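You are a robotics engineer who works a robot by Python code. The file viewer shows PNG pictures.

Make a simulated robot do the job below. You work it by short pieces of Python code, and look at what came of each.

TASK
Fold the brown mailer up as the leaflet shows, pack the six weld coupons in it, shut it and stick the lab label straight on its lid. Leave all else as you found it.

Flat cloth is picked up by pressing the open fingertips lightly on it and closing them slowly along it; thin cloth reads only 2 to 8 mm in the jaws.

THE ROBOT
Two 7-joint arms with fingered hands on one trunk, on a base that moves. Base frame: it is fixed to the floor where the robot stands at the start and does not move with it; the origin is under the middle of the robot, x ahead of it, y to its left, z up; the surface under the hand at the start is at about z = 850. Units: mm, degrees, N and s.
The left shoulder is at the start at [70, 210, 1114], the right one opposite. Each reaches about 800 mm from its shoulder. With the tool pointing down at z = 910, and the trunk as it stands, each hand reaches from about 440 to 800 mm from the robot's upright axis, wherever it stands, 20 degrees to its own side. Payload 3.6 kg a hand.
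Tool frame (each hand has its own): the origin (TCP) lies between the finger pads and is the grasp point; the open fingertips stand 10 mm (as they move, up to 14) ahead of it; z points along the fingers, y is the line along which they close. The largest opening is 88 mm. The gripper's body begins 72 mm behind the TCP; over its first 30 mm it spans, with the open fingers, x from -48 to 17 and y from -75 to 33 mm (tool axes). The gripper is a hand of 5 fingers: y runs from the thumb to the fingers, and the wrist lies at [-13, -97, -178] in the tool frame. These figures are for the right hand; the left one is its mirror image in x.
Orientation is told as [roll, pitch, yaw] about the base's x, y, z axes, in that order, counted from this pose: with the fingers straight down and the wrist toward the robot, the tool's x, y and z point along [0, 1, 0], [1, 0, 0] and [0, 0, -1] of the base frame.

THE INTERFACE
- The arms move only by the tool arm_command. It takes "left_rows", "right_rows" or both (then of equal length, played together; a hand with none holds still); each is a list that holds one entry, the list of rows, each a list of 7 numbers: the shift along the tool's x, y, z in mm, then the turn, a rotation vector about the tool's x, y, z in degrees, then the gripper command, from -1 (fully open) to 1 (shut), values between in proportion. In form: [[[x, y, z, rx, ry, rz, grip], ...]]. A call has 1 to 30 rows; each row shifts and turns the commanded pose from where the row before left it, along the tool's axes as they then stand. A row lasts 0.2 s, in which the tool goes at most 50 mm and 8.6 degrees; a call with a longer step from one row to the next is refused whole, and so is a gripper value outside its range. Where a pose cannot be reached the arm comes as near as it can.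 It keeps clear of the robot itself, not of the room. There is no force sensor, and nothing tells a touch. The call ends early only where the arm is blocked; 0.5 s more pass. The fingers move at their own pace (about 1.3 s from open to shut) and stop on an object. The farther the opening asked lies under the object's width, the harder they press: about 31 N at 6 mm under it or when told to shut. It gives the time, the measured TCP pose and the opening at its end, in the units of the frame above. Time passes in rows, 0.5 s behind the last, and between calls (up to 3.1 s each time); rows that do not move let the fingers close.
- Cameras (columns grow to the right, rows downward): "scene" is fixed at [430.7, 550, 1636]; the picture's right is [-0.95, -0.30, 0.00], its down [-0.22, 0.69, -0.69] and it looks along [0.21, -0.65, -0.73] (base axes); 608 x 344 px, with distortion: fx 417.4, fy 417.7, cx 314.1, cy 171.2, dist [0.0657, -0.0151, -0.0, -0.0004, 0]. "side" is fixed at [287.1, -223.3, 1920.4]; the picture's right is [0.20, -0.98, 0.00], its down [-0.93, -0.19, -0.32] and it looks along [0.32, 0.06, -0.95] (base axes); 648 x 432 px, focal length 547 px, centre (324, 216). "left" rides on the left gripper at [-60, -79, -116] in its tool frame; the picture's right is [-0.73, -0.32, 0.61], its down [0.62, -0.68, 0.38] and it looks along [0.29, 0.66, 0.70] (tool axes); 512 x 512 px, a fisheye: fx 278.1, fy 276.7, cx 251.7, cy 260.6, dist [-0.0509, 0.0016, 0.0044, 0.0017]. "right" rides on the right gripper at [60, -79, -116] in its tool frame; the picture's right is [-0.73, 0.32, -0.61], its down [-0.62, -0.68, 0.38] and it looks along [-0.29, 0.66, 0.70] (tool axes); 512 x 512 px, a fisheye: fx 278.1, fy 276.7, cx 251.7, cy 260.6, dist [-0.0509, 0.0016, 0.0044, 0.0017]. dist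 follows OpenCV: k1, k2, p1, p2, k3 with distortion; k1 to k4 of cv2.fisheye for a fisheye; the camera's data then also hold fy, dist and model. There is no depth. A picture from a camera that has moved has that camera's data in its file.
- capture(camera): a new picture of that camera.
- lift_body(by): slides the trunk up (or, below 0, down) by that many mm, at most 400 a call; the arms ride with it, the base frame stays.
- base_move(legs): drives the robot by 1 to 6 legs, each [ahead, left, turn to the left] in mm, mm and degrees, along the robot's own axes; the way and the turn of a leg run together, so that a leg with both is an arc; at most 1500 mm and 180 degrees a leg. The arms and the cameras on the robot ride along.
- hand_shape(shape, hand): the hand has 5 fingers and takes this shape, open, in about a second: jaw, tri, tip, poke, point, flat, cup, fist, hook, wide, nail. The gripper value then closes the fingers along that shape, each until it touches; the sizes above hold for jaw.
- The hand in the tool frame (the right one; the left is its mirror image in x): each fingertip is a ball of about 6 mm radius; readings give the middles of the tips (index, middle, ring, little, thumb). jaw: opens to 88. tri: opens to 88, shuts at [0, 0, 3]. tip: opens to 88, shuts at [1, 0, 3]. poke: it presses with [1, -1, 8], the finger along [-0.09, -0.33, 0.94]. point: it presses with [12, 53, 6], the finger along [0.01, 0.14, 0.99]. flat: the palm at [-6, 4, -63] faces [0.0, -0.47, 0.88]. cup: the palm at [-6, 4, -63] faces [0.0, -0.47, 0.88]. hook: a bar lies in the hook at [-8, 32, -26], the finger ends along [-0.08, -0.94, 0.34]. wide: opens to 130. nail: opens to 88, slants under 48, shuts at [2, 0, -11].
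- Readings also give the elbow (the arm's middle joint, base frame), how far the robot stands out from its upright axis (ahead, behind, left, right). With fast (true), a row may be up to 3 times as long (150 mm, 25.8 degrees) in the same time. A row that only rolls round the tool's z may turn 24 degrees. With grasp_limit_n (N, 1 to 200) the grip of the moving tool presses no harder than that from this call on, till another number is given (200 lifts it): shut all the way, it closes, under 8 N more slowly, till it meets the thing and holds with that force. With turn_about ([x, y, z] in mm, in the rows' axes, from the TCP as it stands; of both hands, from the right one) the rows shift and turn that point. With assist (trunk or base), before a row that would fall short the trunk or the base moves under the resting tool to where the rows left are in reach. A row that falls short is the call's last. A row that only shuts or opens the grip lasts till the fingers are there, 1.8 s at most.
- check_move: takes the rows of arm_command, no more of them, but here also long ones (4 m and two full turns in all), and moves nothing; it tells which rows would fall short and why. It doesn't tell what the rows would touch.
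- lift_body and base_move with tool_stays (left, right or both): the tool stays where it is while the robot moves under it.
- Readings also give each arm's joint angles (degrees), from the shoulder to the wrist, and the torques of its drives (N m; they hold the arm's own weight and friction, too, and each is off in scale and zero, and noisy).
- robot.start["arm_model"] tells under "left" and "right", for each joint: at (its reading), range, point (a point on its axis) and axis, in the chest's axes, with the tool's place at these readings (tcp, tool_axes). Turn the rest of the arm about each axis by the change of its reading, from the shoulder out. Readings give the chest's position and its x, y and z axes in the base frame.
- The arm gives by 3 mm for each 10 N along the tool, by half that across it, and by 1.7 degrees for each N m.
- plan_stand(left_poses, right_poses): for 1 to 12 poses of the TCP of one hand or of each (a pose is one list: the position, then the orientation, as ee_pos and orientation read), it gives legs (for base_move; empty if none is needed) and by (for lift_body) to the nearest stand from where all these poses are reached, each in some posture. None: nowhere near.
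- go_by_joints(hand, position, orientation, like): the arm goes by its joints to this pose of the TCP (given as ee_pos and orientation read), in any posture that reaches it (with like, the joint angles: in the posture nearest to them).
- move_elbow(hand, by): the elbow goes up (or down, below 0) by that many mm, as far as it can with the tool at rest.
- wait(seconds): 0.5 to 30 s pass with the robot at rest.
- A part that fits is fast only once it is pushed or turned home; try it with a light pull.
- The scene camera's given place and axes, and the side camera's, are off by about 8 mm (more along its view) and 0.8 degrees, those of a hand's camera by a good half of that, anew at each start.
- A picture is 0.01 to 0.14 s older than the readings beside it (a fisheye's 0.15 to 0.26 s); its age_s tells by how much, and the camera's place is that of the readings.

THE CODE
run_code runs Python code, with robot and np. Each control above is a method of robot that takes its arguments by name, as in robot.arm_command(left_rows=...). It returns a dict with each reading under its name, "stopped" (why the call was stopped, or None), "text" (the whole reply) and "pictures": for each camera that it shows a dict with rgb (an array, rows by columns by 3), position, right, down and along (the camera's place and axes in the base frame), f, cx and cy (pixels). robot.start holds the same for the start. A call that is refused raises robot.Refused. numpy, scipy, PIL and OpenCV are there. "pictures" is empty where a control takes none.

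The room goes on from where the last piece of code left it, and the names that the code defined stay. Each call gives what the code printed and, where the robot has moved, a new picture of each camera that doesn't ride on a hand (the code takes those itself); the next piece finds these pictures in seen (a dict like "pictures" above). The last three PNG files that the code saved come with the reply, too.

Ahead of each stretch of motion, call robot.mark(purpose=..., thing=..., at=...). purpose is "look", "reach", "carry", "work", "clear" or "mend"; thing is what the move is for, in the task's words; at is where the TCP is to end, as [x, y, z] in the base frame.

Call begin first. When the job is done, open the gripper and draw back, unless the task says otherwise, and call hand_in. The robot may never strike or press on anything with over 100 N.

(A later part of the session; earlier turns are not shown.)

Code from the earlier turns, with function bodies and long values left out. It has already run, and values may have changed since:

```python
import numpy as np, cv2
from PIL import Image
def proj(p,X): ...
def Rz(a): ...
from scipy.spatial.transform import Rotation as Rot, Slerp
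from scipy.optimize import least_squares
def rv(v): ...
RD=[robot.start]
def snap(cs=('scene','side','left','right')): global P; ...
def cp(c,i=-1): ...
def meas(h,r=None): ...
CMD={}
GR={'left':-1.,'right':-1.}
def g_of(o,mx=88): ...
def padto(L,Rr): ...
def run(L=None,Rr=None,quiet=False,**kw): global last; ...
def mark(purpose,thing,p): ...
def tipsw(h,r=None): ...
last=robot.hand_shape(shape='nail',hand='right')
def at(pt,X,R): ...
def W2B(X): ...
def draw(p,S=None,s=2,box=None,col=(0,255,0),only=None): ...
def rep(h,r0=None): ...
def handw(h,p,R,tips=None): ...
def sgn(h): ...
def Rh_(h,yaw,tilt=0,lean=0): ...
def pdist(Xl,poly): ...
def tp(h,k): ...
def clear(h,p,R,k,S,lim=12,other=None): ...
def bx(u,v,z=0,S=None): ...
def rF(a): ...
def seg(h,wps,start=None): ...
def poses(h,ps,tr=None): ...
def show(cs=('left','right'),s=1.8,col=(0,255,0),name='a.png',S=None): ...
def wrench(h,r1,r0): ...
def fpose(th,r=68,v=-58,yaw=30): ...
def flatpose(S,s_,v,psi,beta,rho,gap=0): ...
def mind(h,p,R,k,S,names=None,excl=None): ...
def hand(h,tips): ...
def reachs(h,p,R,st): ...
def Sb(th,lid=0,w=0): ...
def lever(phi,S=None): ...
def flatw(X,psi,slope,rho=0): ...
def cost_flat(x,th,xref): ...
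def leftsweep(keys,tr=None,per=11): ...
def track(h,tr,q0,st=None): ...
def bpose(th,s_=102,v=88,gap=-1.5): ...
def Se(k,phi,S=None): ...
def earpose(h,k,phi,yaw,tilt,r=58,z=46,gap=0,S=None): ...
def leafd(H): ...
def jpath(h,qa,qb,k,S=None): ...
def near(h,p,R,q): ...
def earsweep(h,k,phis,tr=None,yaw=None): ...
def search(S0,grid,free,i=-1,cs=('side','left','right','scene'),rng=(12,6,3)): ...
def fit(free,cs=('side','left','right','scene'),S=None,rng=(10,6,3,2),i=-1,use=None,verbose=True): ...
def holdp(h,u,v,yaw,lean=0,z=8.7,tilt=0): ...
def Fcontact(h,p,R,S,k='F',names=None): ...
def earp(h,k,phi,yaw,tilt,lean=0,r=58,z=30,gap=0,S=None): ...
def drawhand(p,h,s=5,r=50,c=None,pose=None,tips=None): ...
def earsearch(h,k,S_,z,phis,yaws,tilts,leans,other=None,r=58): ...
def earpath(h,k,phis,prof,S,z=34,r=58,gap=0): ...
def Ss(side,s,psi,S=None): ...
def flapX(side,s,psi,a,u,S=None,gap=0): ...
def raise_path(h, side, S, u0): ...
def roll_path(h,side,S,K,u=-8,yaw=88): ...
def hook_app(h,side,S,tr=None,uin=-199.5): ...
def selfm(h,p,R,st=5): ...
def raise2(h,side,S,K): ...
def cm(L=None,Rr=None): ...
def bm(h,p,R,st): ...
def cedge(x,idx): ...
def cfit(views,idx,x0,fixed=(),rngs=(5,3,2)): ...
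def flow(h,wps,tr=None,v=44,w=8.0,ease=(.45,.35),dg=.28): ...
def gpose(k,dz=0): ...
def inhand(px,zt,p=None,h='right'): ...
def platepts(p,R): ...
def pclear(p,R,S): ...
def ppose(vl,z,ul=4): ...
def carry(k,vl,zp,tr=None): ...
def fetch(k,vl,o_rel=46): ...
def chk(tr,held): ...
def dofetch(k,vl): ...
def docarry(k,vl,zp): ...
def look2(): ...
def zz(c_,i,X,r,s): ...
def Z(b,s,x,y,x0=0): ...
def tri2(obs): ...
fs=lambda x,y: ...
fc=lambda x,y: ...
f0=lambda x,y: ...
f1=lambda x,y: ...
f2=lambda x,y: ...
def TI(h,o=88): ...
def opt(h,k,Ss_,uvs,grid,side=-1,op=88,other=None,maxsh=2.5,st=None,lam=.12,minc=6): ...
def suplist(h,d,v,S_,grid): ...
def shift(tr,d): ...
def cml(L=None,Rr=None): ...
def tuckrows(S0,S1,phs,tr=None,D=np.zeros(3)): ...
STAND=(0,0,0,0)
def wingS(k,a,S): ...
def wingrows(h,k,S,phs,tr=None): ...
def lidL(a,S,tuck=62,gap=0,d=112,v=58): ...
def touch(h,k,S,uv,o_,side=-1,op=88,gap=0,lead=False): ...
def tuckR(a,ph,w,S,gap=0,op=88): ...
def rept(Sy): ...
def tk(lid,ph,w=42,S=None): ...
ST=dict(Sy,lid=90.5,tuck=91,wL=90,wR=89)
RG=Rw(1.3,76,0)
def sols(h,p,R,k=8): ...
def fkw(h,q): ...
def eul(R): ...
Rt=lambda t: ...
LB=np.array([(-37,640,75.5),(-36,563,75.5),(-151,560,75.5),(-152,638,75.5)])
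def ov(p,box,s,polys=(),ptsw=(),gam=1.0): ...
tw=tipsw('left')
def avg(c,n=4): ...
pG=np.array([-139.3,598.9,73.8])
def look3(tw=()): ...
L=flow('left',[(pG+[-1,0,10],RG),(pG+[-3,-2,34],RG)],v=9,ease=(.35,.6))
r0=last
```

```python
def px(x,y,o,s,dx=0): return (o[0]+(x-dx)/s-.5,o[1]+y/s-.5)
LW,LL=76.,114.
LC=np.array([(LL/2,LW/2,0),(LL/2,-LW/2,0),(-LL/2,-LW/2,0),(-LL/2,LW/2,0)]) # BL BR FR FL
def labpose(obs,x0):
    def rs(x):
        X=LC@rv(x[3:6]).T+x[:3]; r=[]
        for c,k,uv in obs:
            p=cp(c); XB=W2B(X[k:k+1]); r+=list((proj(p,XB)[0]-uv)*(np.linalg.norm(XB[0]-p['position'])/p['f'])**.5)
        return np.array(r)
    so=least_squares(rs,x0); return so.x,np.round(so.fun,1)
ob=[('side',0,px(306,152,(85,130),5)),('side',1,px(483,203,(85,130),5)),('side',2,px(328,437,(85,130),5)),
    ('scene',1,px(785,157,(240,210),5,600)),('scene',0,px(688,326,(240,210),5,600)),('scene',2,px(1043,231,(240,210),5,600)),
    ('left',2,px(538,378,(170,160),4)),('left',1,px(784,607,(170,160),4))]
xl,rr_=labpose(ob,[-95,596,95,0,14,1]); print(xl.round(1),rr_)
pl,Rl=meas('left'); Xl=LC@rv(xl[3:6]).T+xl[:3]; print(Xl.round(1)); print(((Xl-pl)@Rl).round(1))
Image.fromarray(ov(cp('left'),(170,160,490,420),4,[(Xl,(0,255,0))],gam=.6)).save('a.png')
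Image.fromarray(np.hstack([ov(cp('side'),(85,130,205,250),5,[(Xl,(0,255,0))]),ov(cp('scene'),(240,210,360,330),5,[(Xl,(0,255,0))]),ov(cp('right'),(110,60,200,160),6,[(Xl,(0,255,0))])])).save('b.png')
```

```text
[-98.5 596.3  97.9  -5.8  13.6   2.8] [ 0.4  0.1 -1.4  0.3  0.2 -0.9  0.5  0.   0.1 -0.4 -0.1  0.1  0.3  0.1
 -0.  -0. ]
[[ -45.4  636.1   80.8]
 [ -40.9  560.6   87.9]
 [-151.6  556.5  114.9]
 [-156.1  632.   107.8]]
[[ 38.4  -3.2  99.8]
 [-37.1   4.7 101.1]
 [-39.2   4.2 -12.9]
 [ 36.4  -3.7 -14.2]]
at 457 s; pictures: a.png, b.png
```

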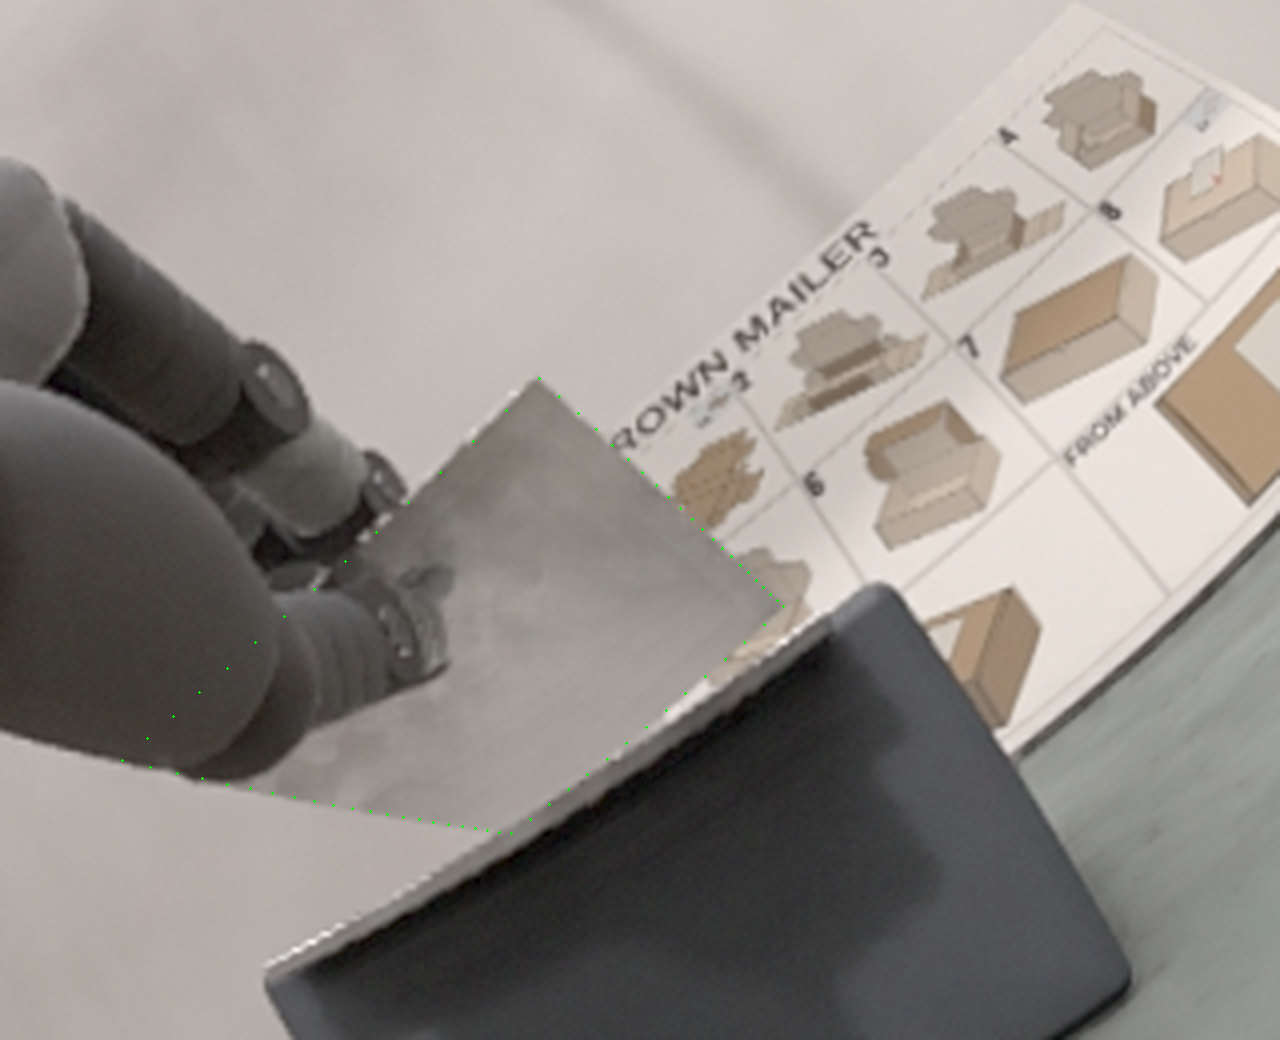

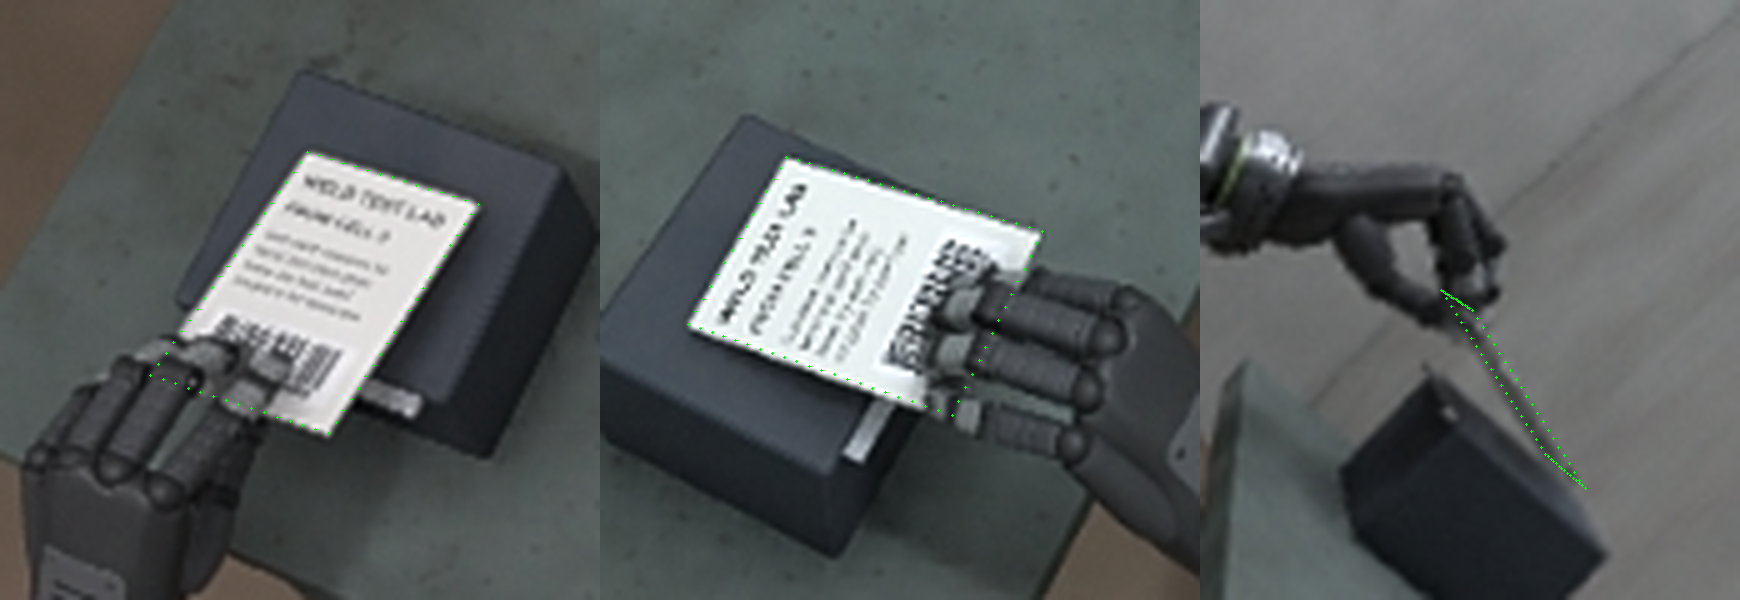

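```python
Rlab_t=Rl.T@rv(xl[3:6]); plab_t=(xl[:3]-pl)@Rl     # label in the tool frame
Sy=fit(['u','v','yaw'],S=dict(ST,lid=90.5),rng=(4,3,2),cs=('side','right','scene'),use=None); ST=dict(Sy)
Image.fromarray(np.hstack([draw(cp('side'),ST,s=6,box=(365,225,545,375),only=('lid','rL','rR')),draw(cp('scene'),ST,s=8,box=(345,45,445,157.5),only=('lid','rL','rR'))])).save('a.png')
def labtool(gap,pitch=11.5,du=0,dv=0,dy=0,zl=80.0):
    Rb=Rz(ST['yaw']+dy)@rv([0,pitch,0]); far=bx(56+du,-20+dv,zl+gap,ST); far[2]=zl+gap
    c=far-Rb@[LL/2,0,0]; R=Rb@Rlab_t.T; return c-R@plab_t,R
pH,RH=labtool(14); print(pH.round(1),bm('left',pH,RH,STAND))
pP,RP=labtool(0); print(pP.round(1),clear('left',pP,RP,0.,ST,lim=20))
HL=handw('left',pP,RP,last['left_fingertips'])
for yaw,tilt,lean in [(45,10,0),(60,10,0),(75,10,0),(60,20,0),(75,20,0),(90,20,0),(60,0,0),(75,0,0),(60,15,-10),(75,15,-10)]:
    R=Rh_('right',yaw,tilt,lean); X=bx(44,-20,89,ST); tps=tp('right',6.); j=np.argmin((tps@R.T)[:,2]); p=at(tps[j],X,R)
    print(yaw,tilt,lean,j,p.round(0),bm('right',p,R,STAND),clear('right',p,R,6.,ST,lim=20,other=HL),((tps@R.T)-R@tps[j]).round(0).tolist())
```

```text
{'u': -65.1, 'v': -12.3, 'yaw': 2.8} n [65, 45, 106] med 0.51
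[-106.6  -33.2  113.8] 24
[-106.6  -33.2   99.8] {'F': (4, (0, -14, -30)), 'lid': (6, (0, -14, -30)), 'tuck': (7, (0, -14, -30))}
45 10 0 4 [-14. -23.  94.] 47 {'B': (10, (-23, 9, 0)), 'lid': (2, (0, -9, 2)), 'other': 44} [[10.0, 17.0, 3.0], [20.0, 7.0, 3.0], [29.0, -3.0, 6.0], [38.0, -13.0, 17.0], [0.0, 0.0, 0.0]]
60 10 0 4 [-16. -22.  94.] 48 {'B': (10, (-23, 9, 0)), 'lid': (2, (0, -9, 2))} [[5.0, 19.0, 3.0], [17.0, 12.0, 3.0], [29.0, 4.0, 6.0], [40.0, -2.0, 17.0], [0.0, 0.0, 0.0]]
75 10 0 4 [-18. -21.  94.] 40 {'B': (10, (-23, 9, 0)), 'lid': (2, (0, -9, 2))} [[-0.0, 19.0, 3.0], [14.0, 16.0, 3.0], [27.0, 12.0, 6.0], [39.0, 8.0, 17.0], [0.0, 0.0, 0.0]]
60 20 0 4 [-16. -23.  95.] 53 {'B': (13, (-22, 9, 0)), 'lid': (2, (0, -9, 2))} [[5.0, 18.0, 6.0], [17.0, 11.0, 6.0], [28.0, 3.0, 9.0], [39.0, -5.0, 20.0], [0.0, 0.0, 0.0]]
75 20 0 4 [-18. -22.  95.] 39 {'B': (13, (-22, 9, 0)), 'lid': (2, (0, -9, 2))} [[-0.0, 18.0, 6.0], [13.0, 15.0, 6.0], [27.0, 10.0, 9.0], [39.0, 5.0, 20.0], [0.0, 0.0, 0.0]]
90 20 0 4 [-20. -22.  95.] 24 {'B': (14, (-22, 9, 0)), 'lid': (2, (0, -9, 2))} [[-5.0, 18.0, 6.0], [9.0, 18.0, 6.0], [23.0, 17.0, 9.0], [36.0, 15.0, 20.0], [0.0, 0.0, 0.0]]
60 0 0 1 [-32. -33.  92.] 41 {'B': (17, (-23, 12, -2)), 'lid': (3, (0, -9, 2))} [[-12.0, 7.0, 0.0], [0.0, 0.0, 0.0], [12.0, -7.0, 3.0], [24.0, -12.0, 13.0], [-17.0, -12.0, 0.0]]
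75 0 0 1 [-31. -36.  92.] 37 {'B': (16, (-23, 9, 0)), 'lid': (2, (0, -9, 2))} [[-14.0, 4.0, 0.0], [0.0, 0.0, 0.0], [14.0, -4.0, 3.0], [27.0, -5.0, 13.0], [-14.0, -16.0, 0.0]]
60 15 -10 4 [-16. -22.  94.] 46 {'B': (15, (-9, 9, 3)), 'lid': (2, (0, -9, 2)), 'other': 31} [[5.0, 18.0, 4.0], [17.0, 11.0, 6.0], [27.0, 3.0, 11.0], [36.0, -4.0, 24.0], [0.0, 0.0, 0.0]]
75 15 -10 4 [-18. -21.  94.] 50 {'B': (16, (-23, 9, 0)), 'lid': (2, (0, -9, 2))} [[0.0, 19.0, 4.0], [13.0, 15.0, 6.0], [26.0, 10.0, 11.0], [36.0, 6.0, 24.0], [0.0, 0.0, 0.0]]
at 457 s; pictures: a.png
```

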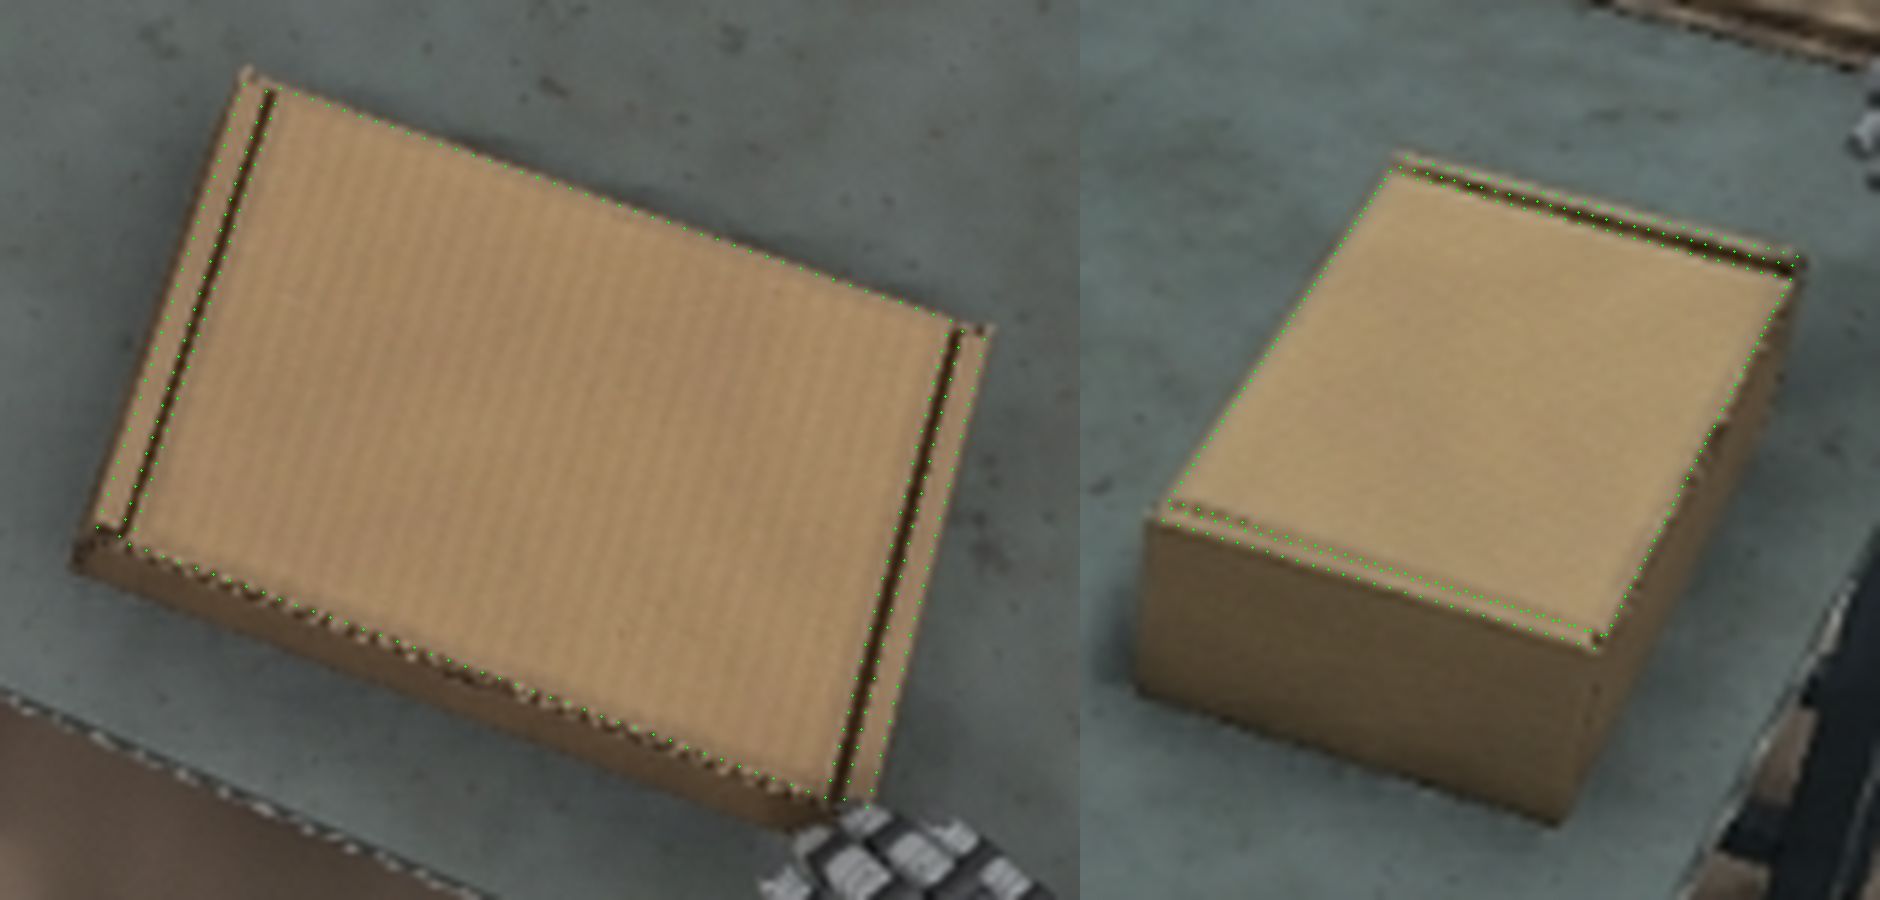

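```python
pL,RLc=CMD['left']; pR,RRc=CMD['right']
pH,RH=labtool(13)
RPin=Rh_('right',70,14,-3); pRh=np.array([-22,-112,122.])
def slerp(Ra,Rb,t): return rv(np.degrees(Rot.from_matrix(Rb@Ra.T).as_rotvec())*t)@Ra
cands={}
for nm,ub,zb in (('A',-105,150),('B',-75,165),('C',-120,140)):
    wp=[(np.array([-138,570,132.]),slerp(RLc,RH,.15)),(np.array([ub-8,420,zb-2.]),slerp(RLc,RH,.6)),(np.array([ub,250,zb*1.]),RH),(np.array([(ub-107)/2,90,zb-8.]),RH),(pH+[0,14,9],RH),(pH,RH)]
    L=flow('left',wp,v=46,ease=(.3,.25)); cands[nm]=L
    print(nm,len(L),cml(L),[c for c in (clear('left',x[0],x[1],0.,ST,lim=14) for x in L) if c])
    print([t[1] if t else None for t in track('left',L,last['left_joint angles'])])
Rr=flow('right',[(np.array([-150,-150,130.]),slerp(RRc,RPin,.3),-.5),(np.array([-70,-138,132.]),slerp(RRc,RPin,.8),.4),(pRh,RPin,g_of(6))],v=30,ease=(.4,.3))
print(len(Rr),cml(None,Rr),[c for c in (clear('right',x[0],x[1],88*(1-x[2])/2,ST,lim=14) for x in Rr) if c])
```

```text
A 17 ['every row is in reach'] []
[40, 40, 41, 40, 34, 29, 25, 23, 22, 21, 21, 17, 14, 12, 12, 12, 13]
B 18 ['every row is in reach'] []
[40, 40, 41, 42, 38, 33, 29, 27, 25, 20, 11, 3, 0, 3, 2, 1, 2, 1]
C 17 ['every row is in reach'] []
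[40, 40, 40, 39, 33, 28, 25, 22, 21, 21, 21, 17, 14, 12, 13, 12, 13]
9 ['every row is in reach'] []
at 460 s; pictures: scene, side
```

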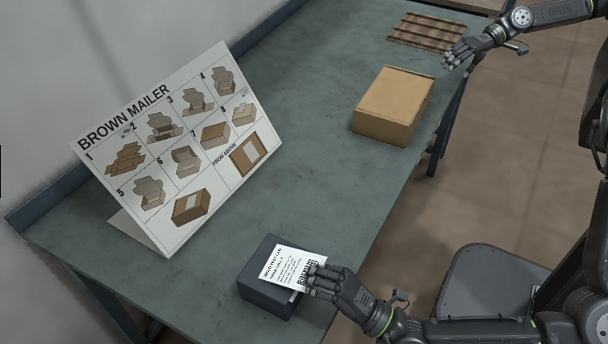

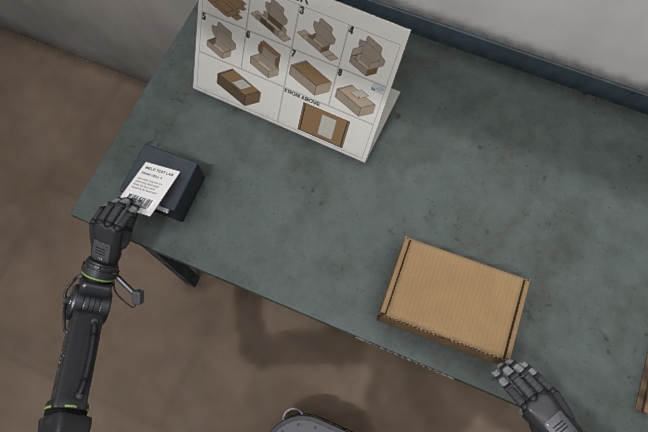

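```python
snap(); last=RD[-1]
Image.fromarray(ov(cp('left'),(170,160,490,420),4,[(Xl,(0,255,0))],gam=.6)).save('a.png')
Image.fromarray(np.hstack([ov(cp('side'),(85,130,205,250),5,[(Xl,(0,255,0))]),ov(cp('scene'),(240,210,360,330),5,[(Xl,(0,255,0))]),ov(cp('right'),(110,60,200,160),6,[(Xl,(0,255,0))])])).save('b.png')
```

```text
at 462 s; pictures: a.png, b.png
```

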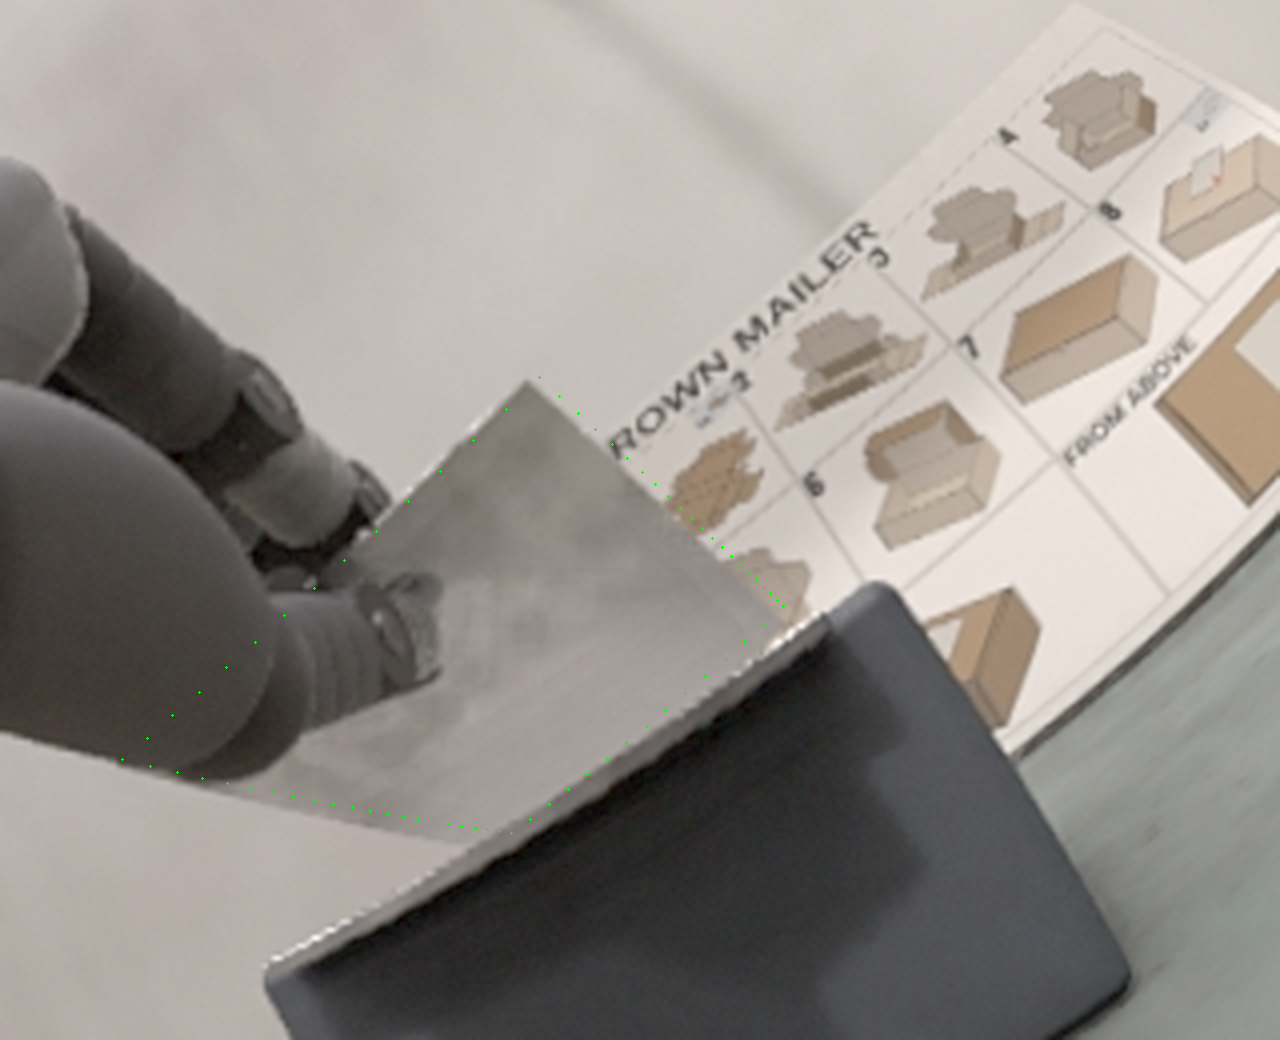

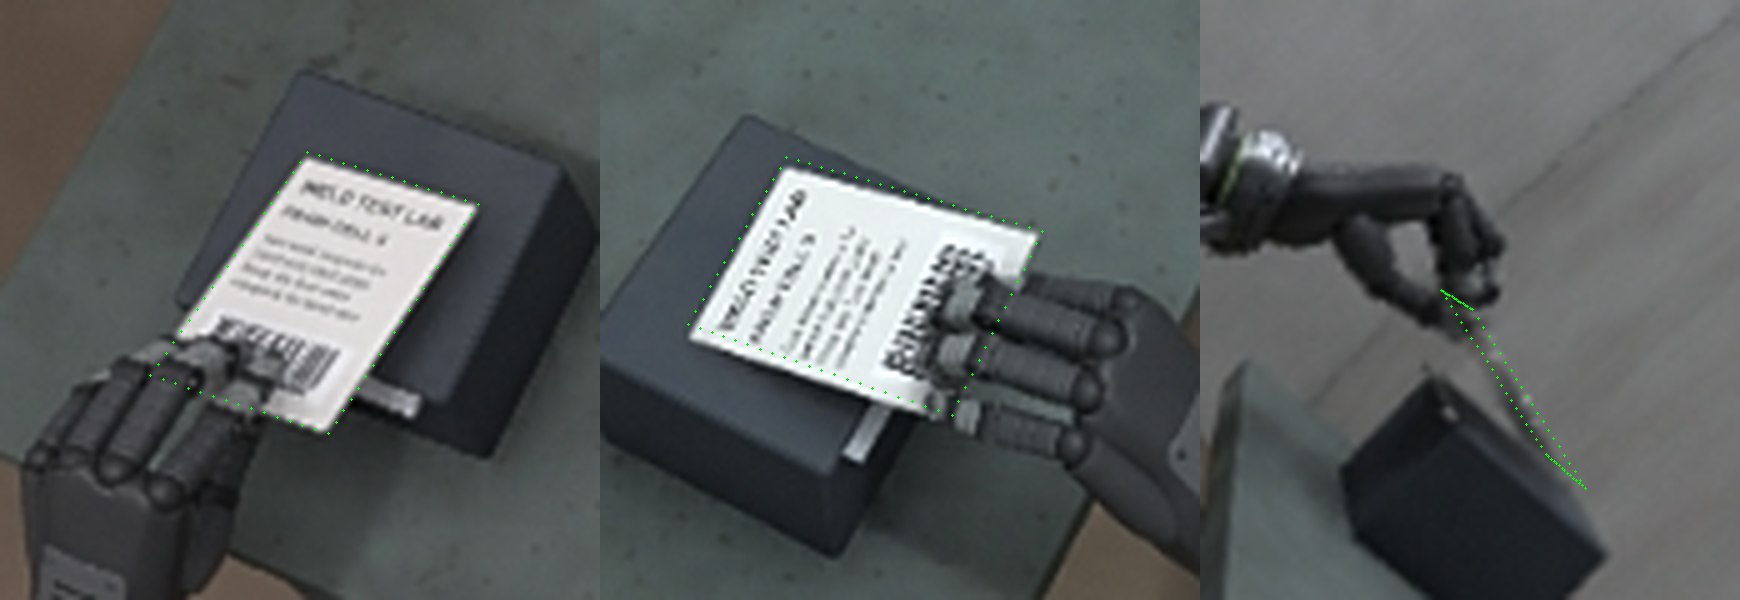

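```python
pH,RH=labtool(36,pitch=9)
wp=[(np.array([-139,584,140.]),slerp(RLc,RH,.15)),(np.array([-116,420,160.]),slerp(RLc,RH,.6)),(np.array([-108,250,158.]),RH),(np.array([-107,90,150.]),RH),(pH+[0,20,7],RH),(pH,RH)]
L=flow('left',wp,v=44,ease=(.3,.25))
Rr=flow('right',[(np.array([-150,-150,130.]),slerp(RRc,RPin,.3),-.5),(np.array([-70,-138,132.]),slerp(RRc,RPin,.8),.4),(pRh,RPin,g_of(6))],[(pR,RRc,-1)]*4,v=24,ease=(.4,.3))
print(len(L),len(Rr),pH.round(1),[c for c in (clear('left',x[0],x[1],0.,ST,lim=14) for x in L) if c])
L,Rr=padto(L,Rr)
print(min(clear('right',b[0],b[1],88*(1-b[2])/2,ST,lim=60,other=handw('left',a[0],a[1],last['left_fingertips'])).get('other',99) for a,b in zip(L,Rr)))
mark('carry','lab label',pH)
run(L,Rr); print(last['left_fingertips'])
snap()
pl,Rl=meas('left'); Xp=pl+(LC@Rlab_t.T+plab_t)@Rl.T
def look4(X=None):
    pol=[(X,(0,255,0))] if X is not None else []
    Image.fromarray(ov(cp('left'),(170,160,490,420),4,pol,gam=.6)).save('a.png')
    Image.fromarray(np.hstack([ov(cp('side'),(390,240,520,370),7,pol),ov(cp('scene'),(360,45,450,146.2),9,pol)])).save('b.png')
    Image.fromarray(ov(cp('right'),(60,60,420,360),3.5,pol)).save('c.png')
look4(Xp)
```

```text
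18 14 [-107.3  -33.2  131.5] []
81
left p [-106.8  -32.9  131.7] err [0.6 0.2 0.2] rot err [ 0.1 -0.  -0.1] open 0.1 q [4, -2, -50, 96, 64, 49, -85]
right p [ -23.  -111.7  120.3] err [-1.   0.3 -1.7] rot err [0.  0.1 0.2] open 4.9 q [49, 41, -40, 90, 89, -65, -42]
[[-2.3, 4.1, 3.7], [8.6, 3.7, 3.7], [23.5, 1.3, -0.3], [34.9, 1.2, -11.7], [-0.1, -4.2, 2.4]]
at 468 s; pictures: scene, side, a.png, b.png, c.png
```

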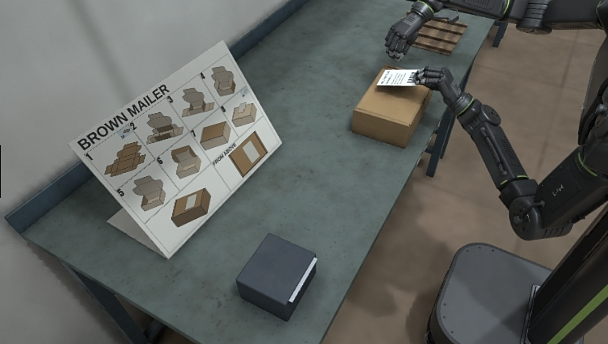

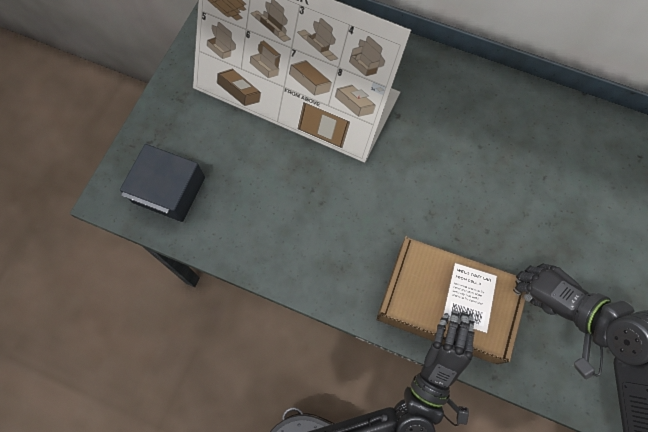

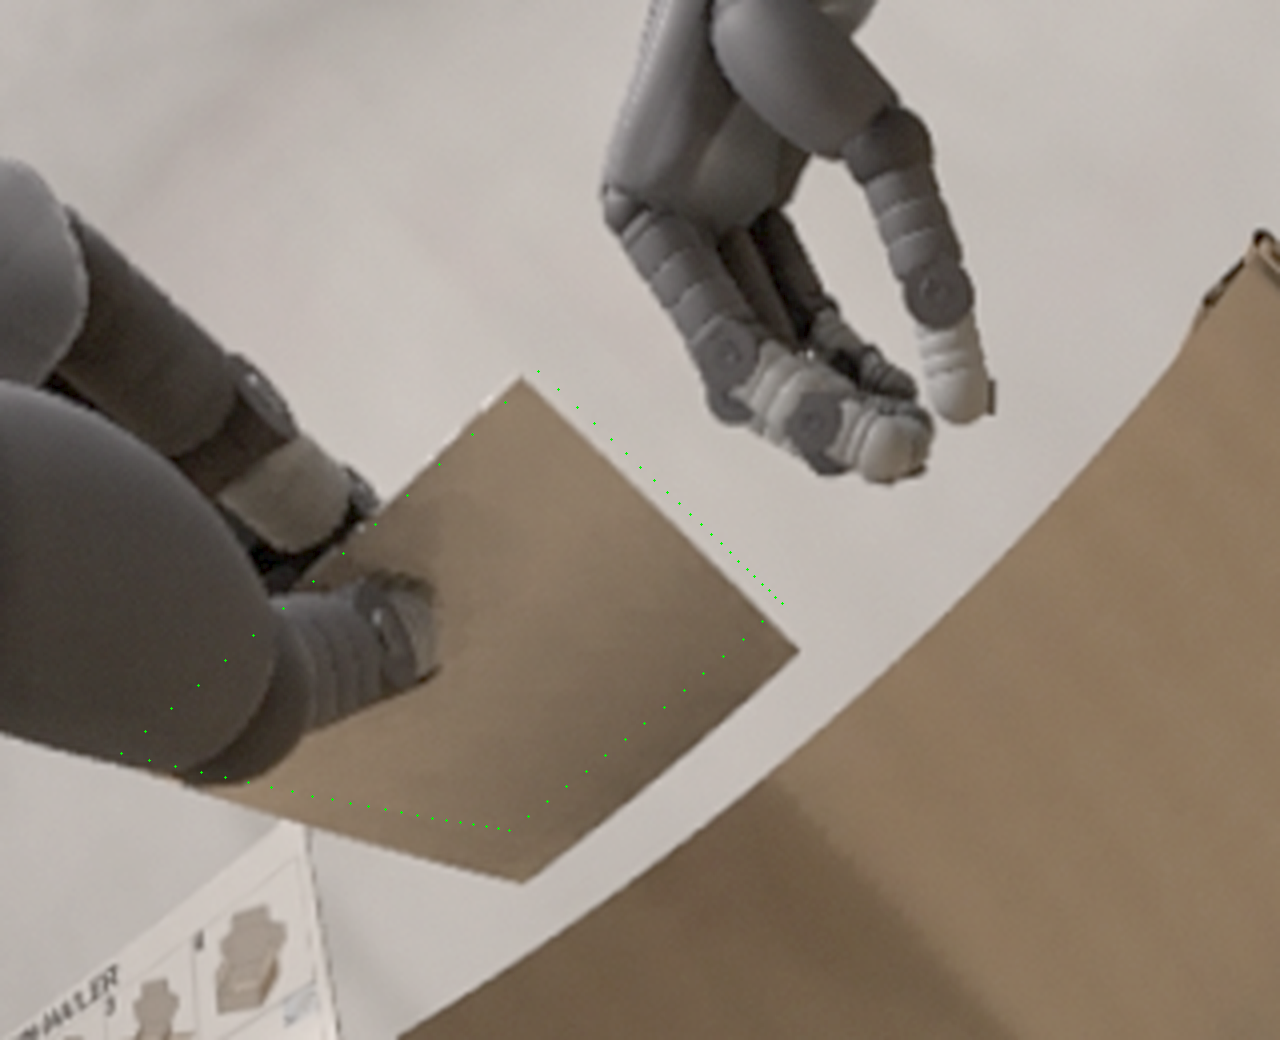

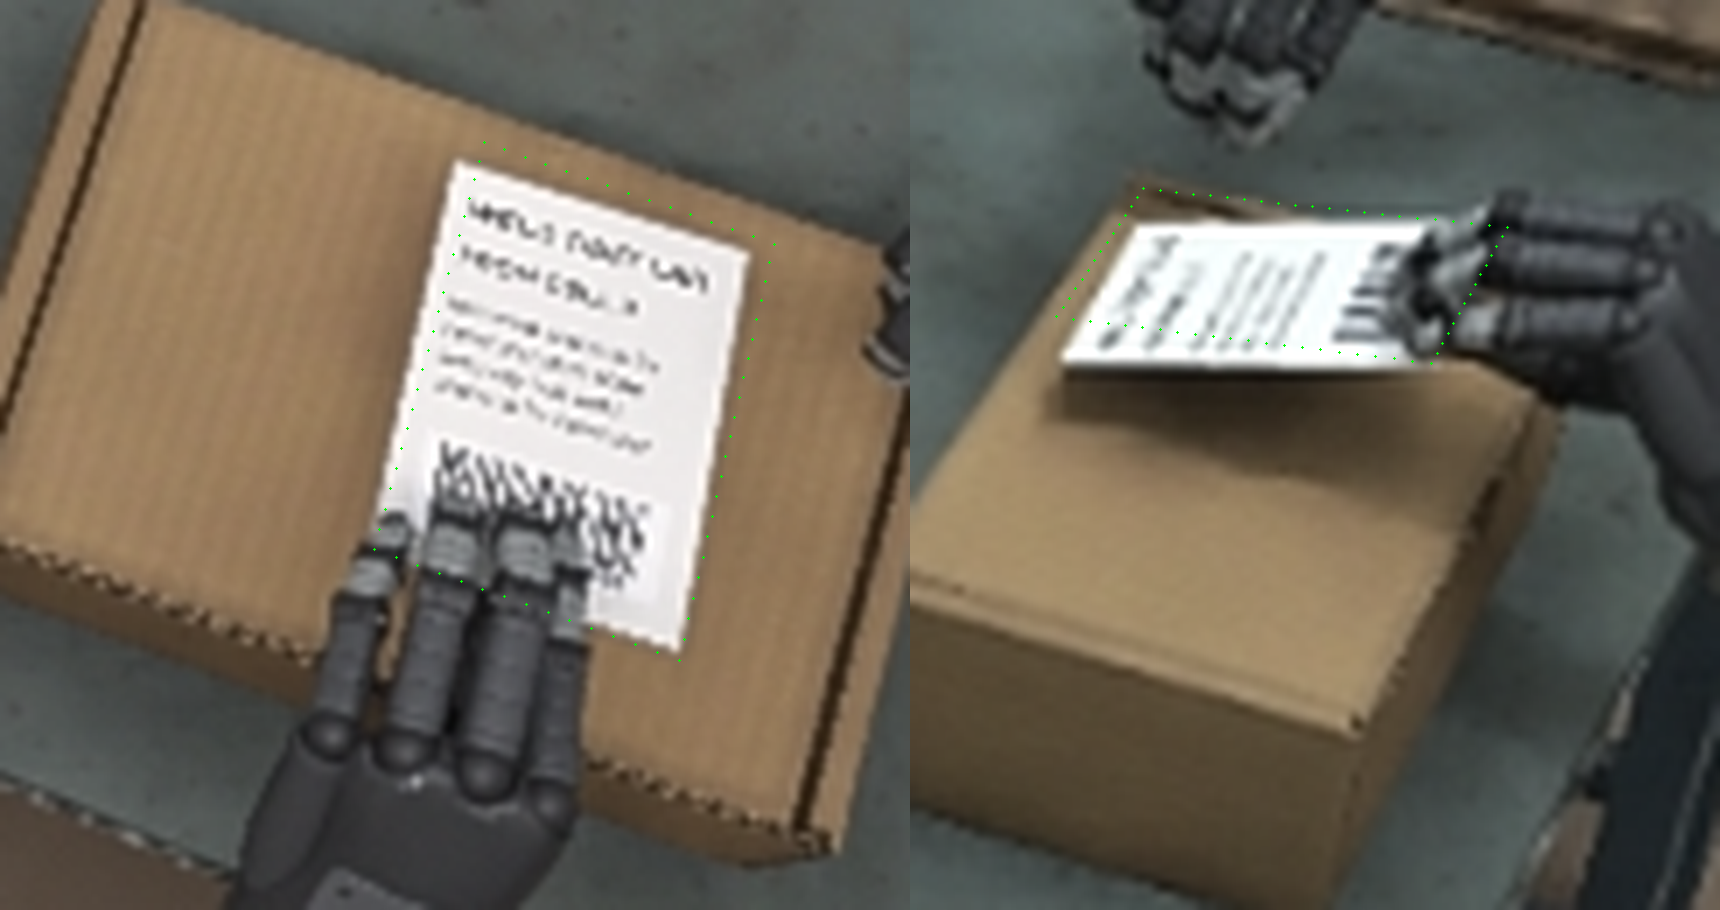

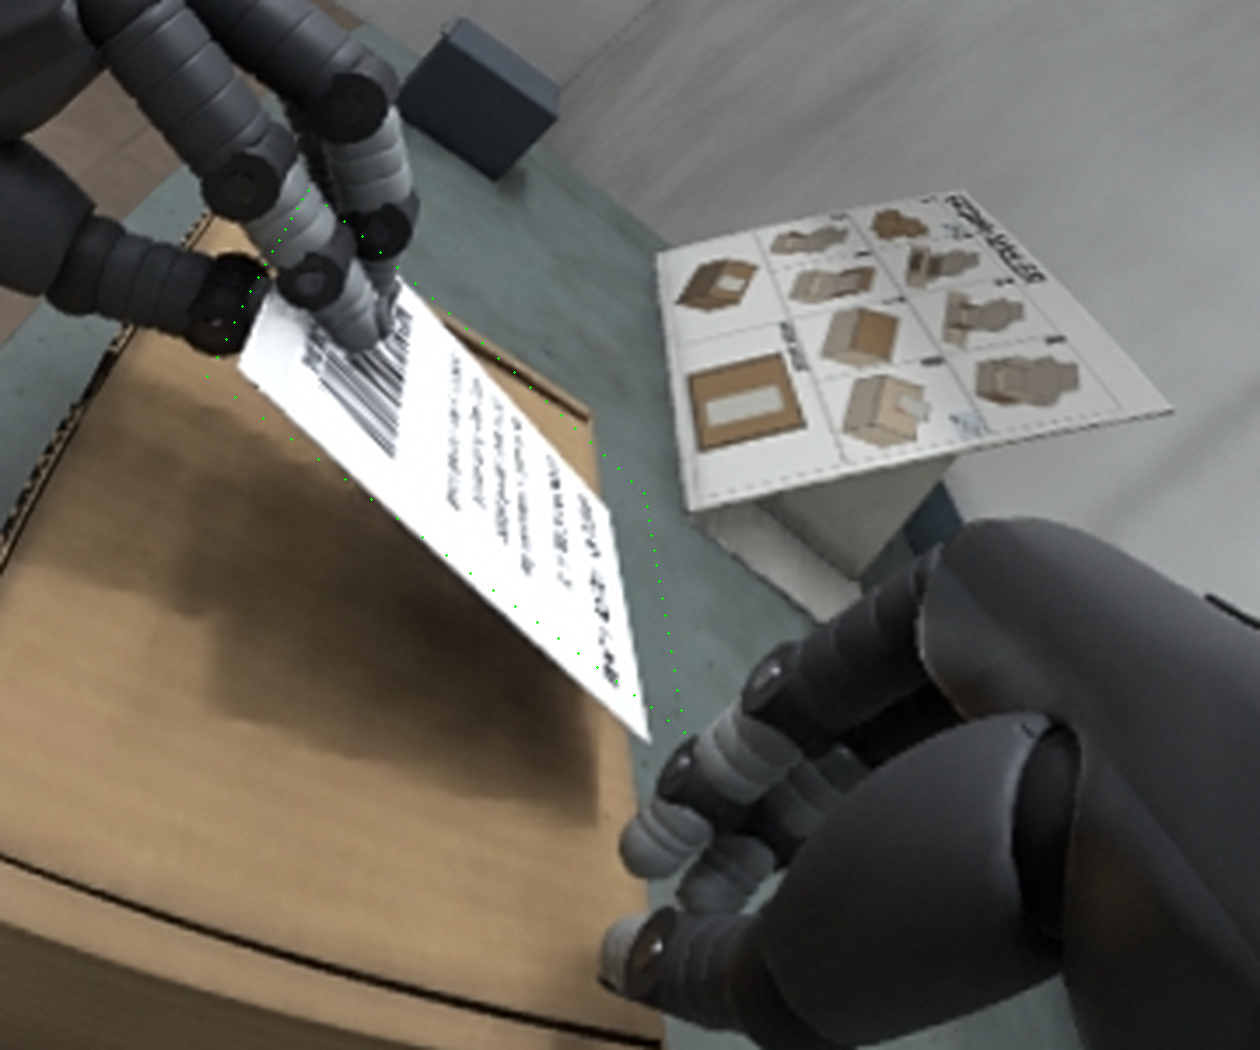

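```python
ob=[('left',2,px(521,376,(170,160),4)),('left',1,px(801,650,(170,160),4)),('left',0,px(523,885,(170,160),4)),
    ('side',0,px(456,159,(390,240),7)),('side',1,px(750,255,(390,240),7)),('side',2,px(679,653,(390,240),7)),
    ('scene',1,px(1136,224,(360,45),9,910)),('scene',0,px(1059,362,(360,45),9,910)),
    ('right',2,px(238,368,(60,60),3.5)),('right',1,px(651,744,(60,60),3.5)),('right',0,px(609,512,(60,60),3.5))]
xl,rr_=labpose(ob,[-65,-33,120,0,16,3]); print(xl.round(1),rr_)
Xl=LC@rv(xl[3:6]).T+xl[:3]; print(((Xl-bx(0,0,0,ST))@Rz(ST['yaw'])).round(1)); print(((Xl-pl)@Rl).round(1))
Rlab_t=Rl.T@rv(xl[3:6]); plab_t=(xl[:3]-pl)@Rl
for pitch in (11,12,14,16,18):
    p,R=labtool(0,pitch); print(pitch,p.round(1),'tilt',np.degrees(np.arccos(-R[2,2])).round(1),clear('left',p,R,0.,ST,lim=20),bm('left',p,R,STAND))
Image.fromarray(np.hstack([draw(cp('right'),ST,s=2,box=(0,40,420,460),only=('lid','rL','rR')),draw(cp('left'),ST,s=2,box=(92,92,512,512),only=('lid','F'))])).save('a.png')
```

```text
[-63.6 -29.6 120.3  -2.1  15.4   3.8] [ 0.4 -0.4 -0.3  0.1  0.6 -0.3  0.5 -0.4 -0.1 -1.2 -0.1 -1.3  0.1 -0.4
 -0.8 -0.6 -0.8 -0.5 -0.8 -0.2 -1.  -0.3]
[[ 54.8  21.3 104. ]
 [ 56.3 -54.6 106.2]
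 [-53.5 -56.  136.6]
 [-55.1  19.9 134.5]]
[[ 40.4 -15.9  99.8]
 [-34.8  -5.6 102.5]
 [-37.1   7.  -10.8]
 [ 38.1  -3.4 -13.5]]
11 [-108.   -35.1   98.8] tilt 85.1 {'F': (-1, (0, -14, -30)), 'lid': (1, (0, -14, -30)), 'tuck': (2, (0, -14, -30))} 23
12 [-107.7  -35.1  100.6] tilt 84.1 {'F': (1, (-1, -15, -36)), 'lid': (3, (0, -14, -30)), 'tuck': (4, (-1, -15, -36))} 24
14 [-106.9  -35.   104. ] tilt 82.1 {'F': (5, (-1, -16, -42)), 'lid': (8, (0, -14, -30)), 'tuck': (8, (-1, -16, -42))} 24
16 [-106.   -35.   107.5] tilt 80.1 {'F': (9, (-1, -16, -42)), 'lid': (12, (-1, -16, -42)), 'tuck': (12, (-1, -16, -42))} 25
18 [-105.   -34.9  110.9] tilt 78.1 {'F': (13, (-1, -16, -42)), 'lid': (16, (-1, -16, -42)), 'tuck': (17, (-1, -16, -42))} 25
at 468 s; pictures: a.png
```

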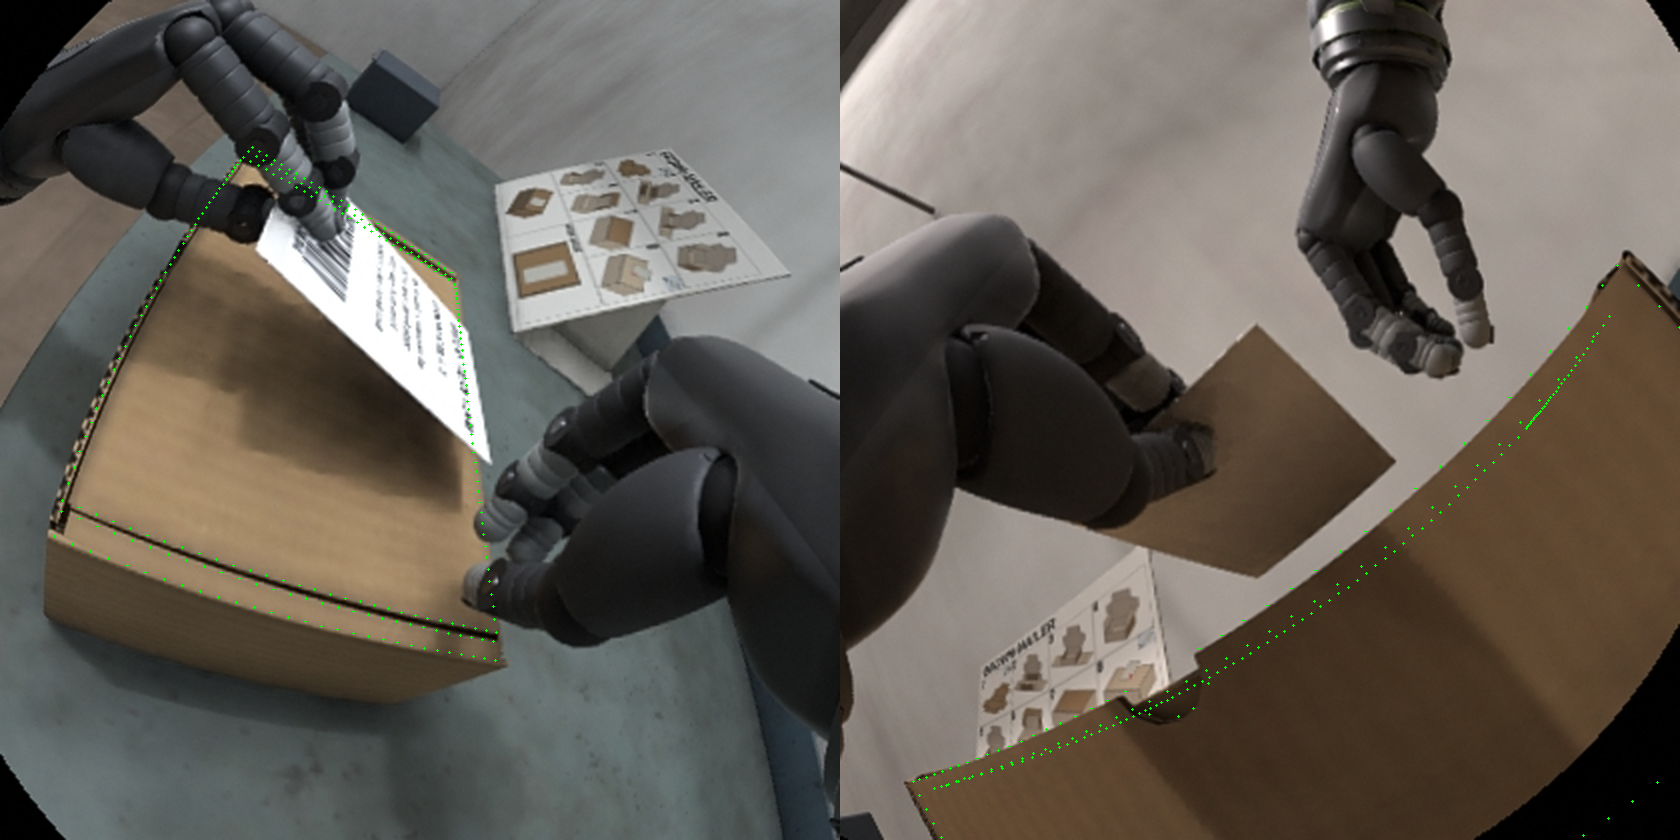

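```python
pL,RLc=CMD['left']; pR,RRc=CMD['right']
pP,RP=labtool(-0.8,14.5,du=.5,dv=-.3)
L=flow('left',[((pL+pP)/2*[0,0,1]+pP*[1,1,0],RP),(pP,RP)],v=9,ease=(.5,.3))
tT=np.array(last['right_fingertips'][4])
def pinp(u,v,z,R=None): 
    X=bx(u,v,0,ST); X[2]=z; return at(tT,X,RPin if R is None else R)
pPin=pinp(45,-20,85.0)
Rr=flow('right',[(pinp(45,-55,113),RPin),(pinp(45,-23,101),RPin),(pinp(45,-20,94),RPin)],v=20,ease=(.4,.4))
while len(Rr)<len(L): Rr=[(pR,RRc,GR['right'])]+Rr
Rr=flow('right',[(pPin,RPin)],Rr,v=4,ease=(1,.6))
print(len(L),len(Rr),[x[0].round(0).tolist() for x in Rr])
L,Rr=padto(L,Rr)
print(min(clear('right',b[0],b[1],6.,ST,lim=60,other=handw('left',a[0],a[1],last['left_fingertips'])).get('other',99) for a,b in zip(L,Rr)))
mark('carry','lab label',pP)
r0=last
run(L,Rr); print(last['left_fingertips'],last['right_fingertips']); rep('right',r0)
snap()
pl,Rl=meas('left'); Xp=pl+(LC@Rlab_t.T+plab_t)@Rl.T
def look4(X=None,rb=(100,120,460,440)):
    pol=[(X,(0,255,0))] if X is not None else []
    Image.fromarray(ov(cp('left'),(170,160,490,420),4,pol,gam=.6)).save('a.png')
    Image.fromarray(np.hstack([ov(cp('side'),(390,240,520,370),7,pol),ov(cp('scene'),(360,45,450,146.2),9,pol)])).save('b.png')
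    Image.fromarray(ov(cp('right'),rb,3.5,pol)).save('c.png')
Rb=Rz(ST['yaw'])@rv([0,14.5,0]); far=bx(56,-20,0,ST); far[2]=80; Xt=LC@Rb.T+far-Rb@[LL/2,0,0]
look4(Xt,(30,130,390,450))
```

```text
5 10 [[-21.0, -105.0, 122.0], [-18.0, -90.0, 121.0], [-16.0, -72.0, 120.0], [-16.0, -54.0, 119.0], [-16.0, -37.0, 114.0], [-17.0, -24.0, 107.0], [-17.0, -21.0, 100.0], [-17.0, -21.0, 96.0], [-17.0, -21.0, 93.0], [-17.0, -21.0, 91.0]]
54
left p [-105.9  -34.4  104. ] err [ 0.3  0.9 -0.1] rot err [ 0.1 -0.1  0.2] open 0.1 q [5, 0, -52, 91, 61, 52, -80]
right p [-18.9 -23.1  95.5] err [-1.6 -1.6  4.7] rot err [-0.1 -0.2  0.1] open 5.4 q [50, 30, -46, 88, 78, -60, -35]
[[-7.2, 4.3, 4.4], [11.1, 3.0, 3.1], [22.7, -0.3, -1.2], [35.3, 0.5, -10.1], [-0.9, -5.1, 1.8]] [[4.8, 9.0, 2.9], [-8.2, 8.9, 3.9], [-22.1, 8.8, -0.2], [-34.5, 11.3, -9.7], [-1.1, -8.1, 1.8]]
right tips [[-20.0, -12.6, 94.6], [-20.3, -30.5, 91.9]] F [  0.7   4.8 -10.5]
at 470 s; pictures: scene, side, a.png, b.png, c.png
```

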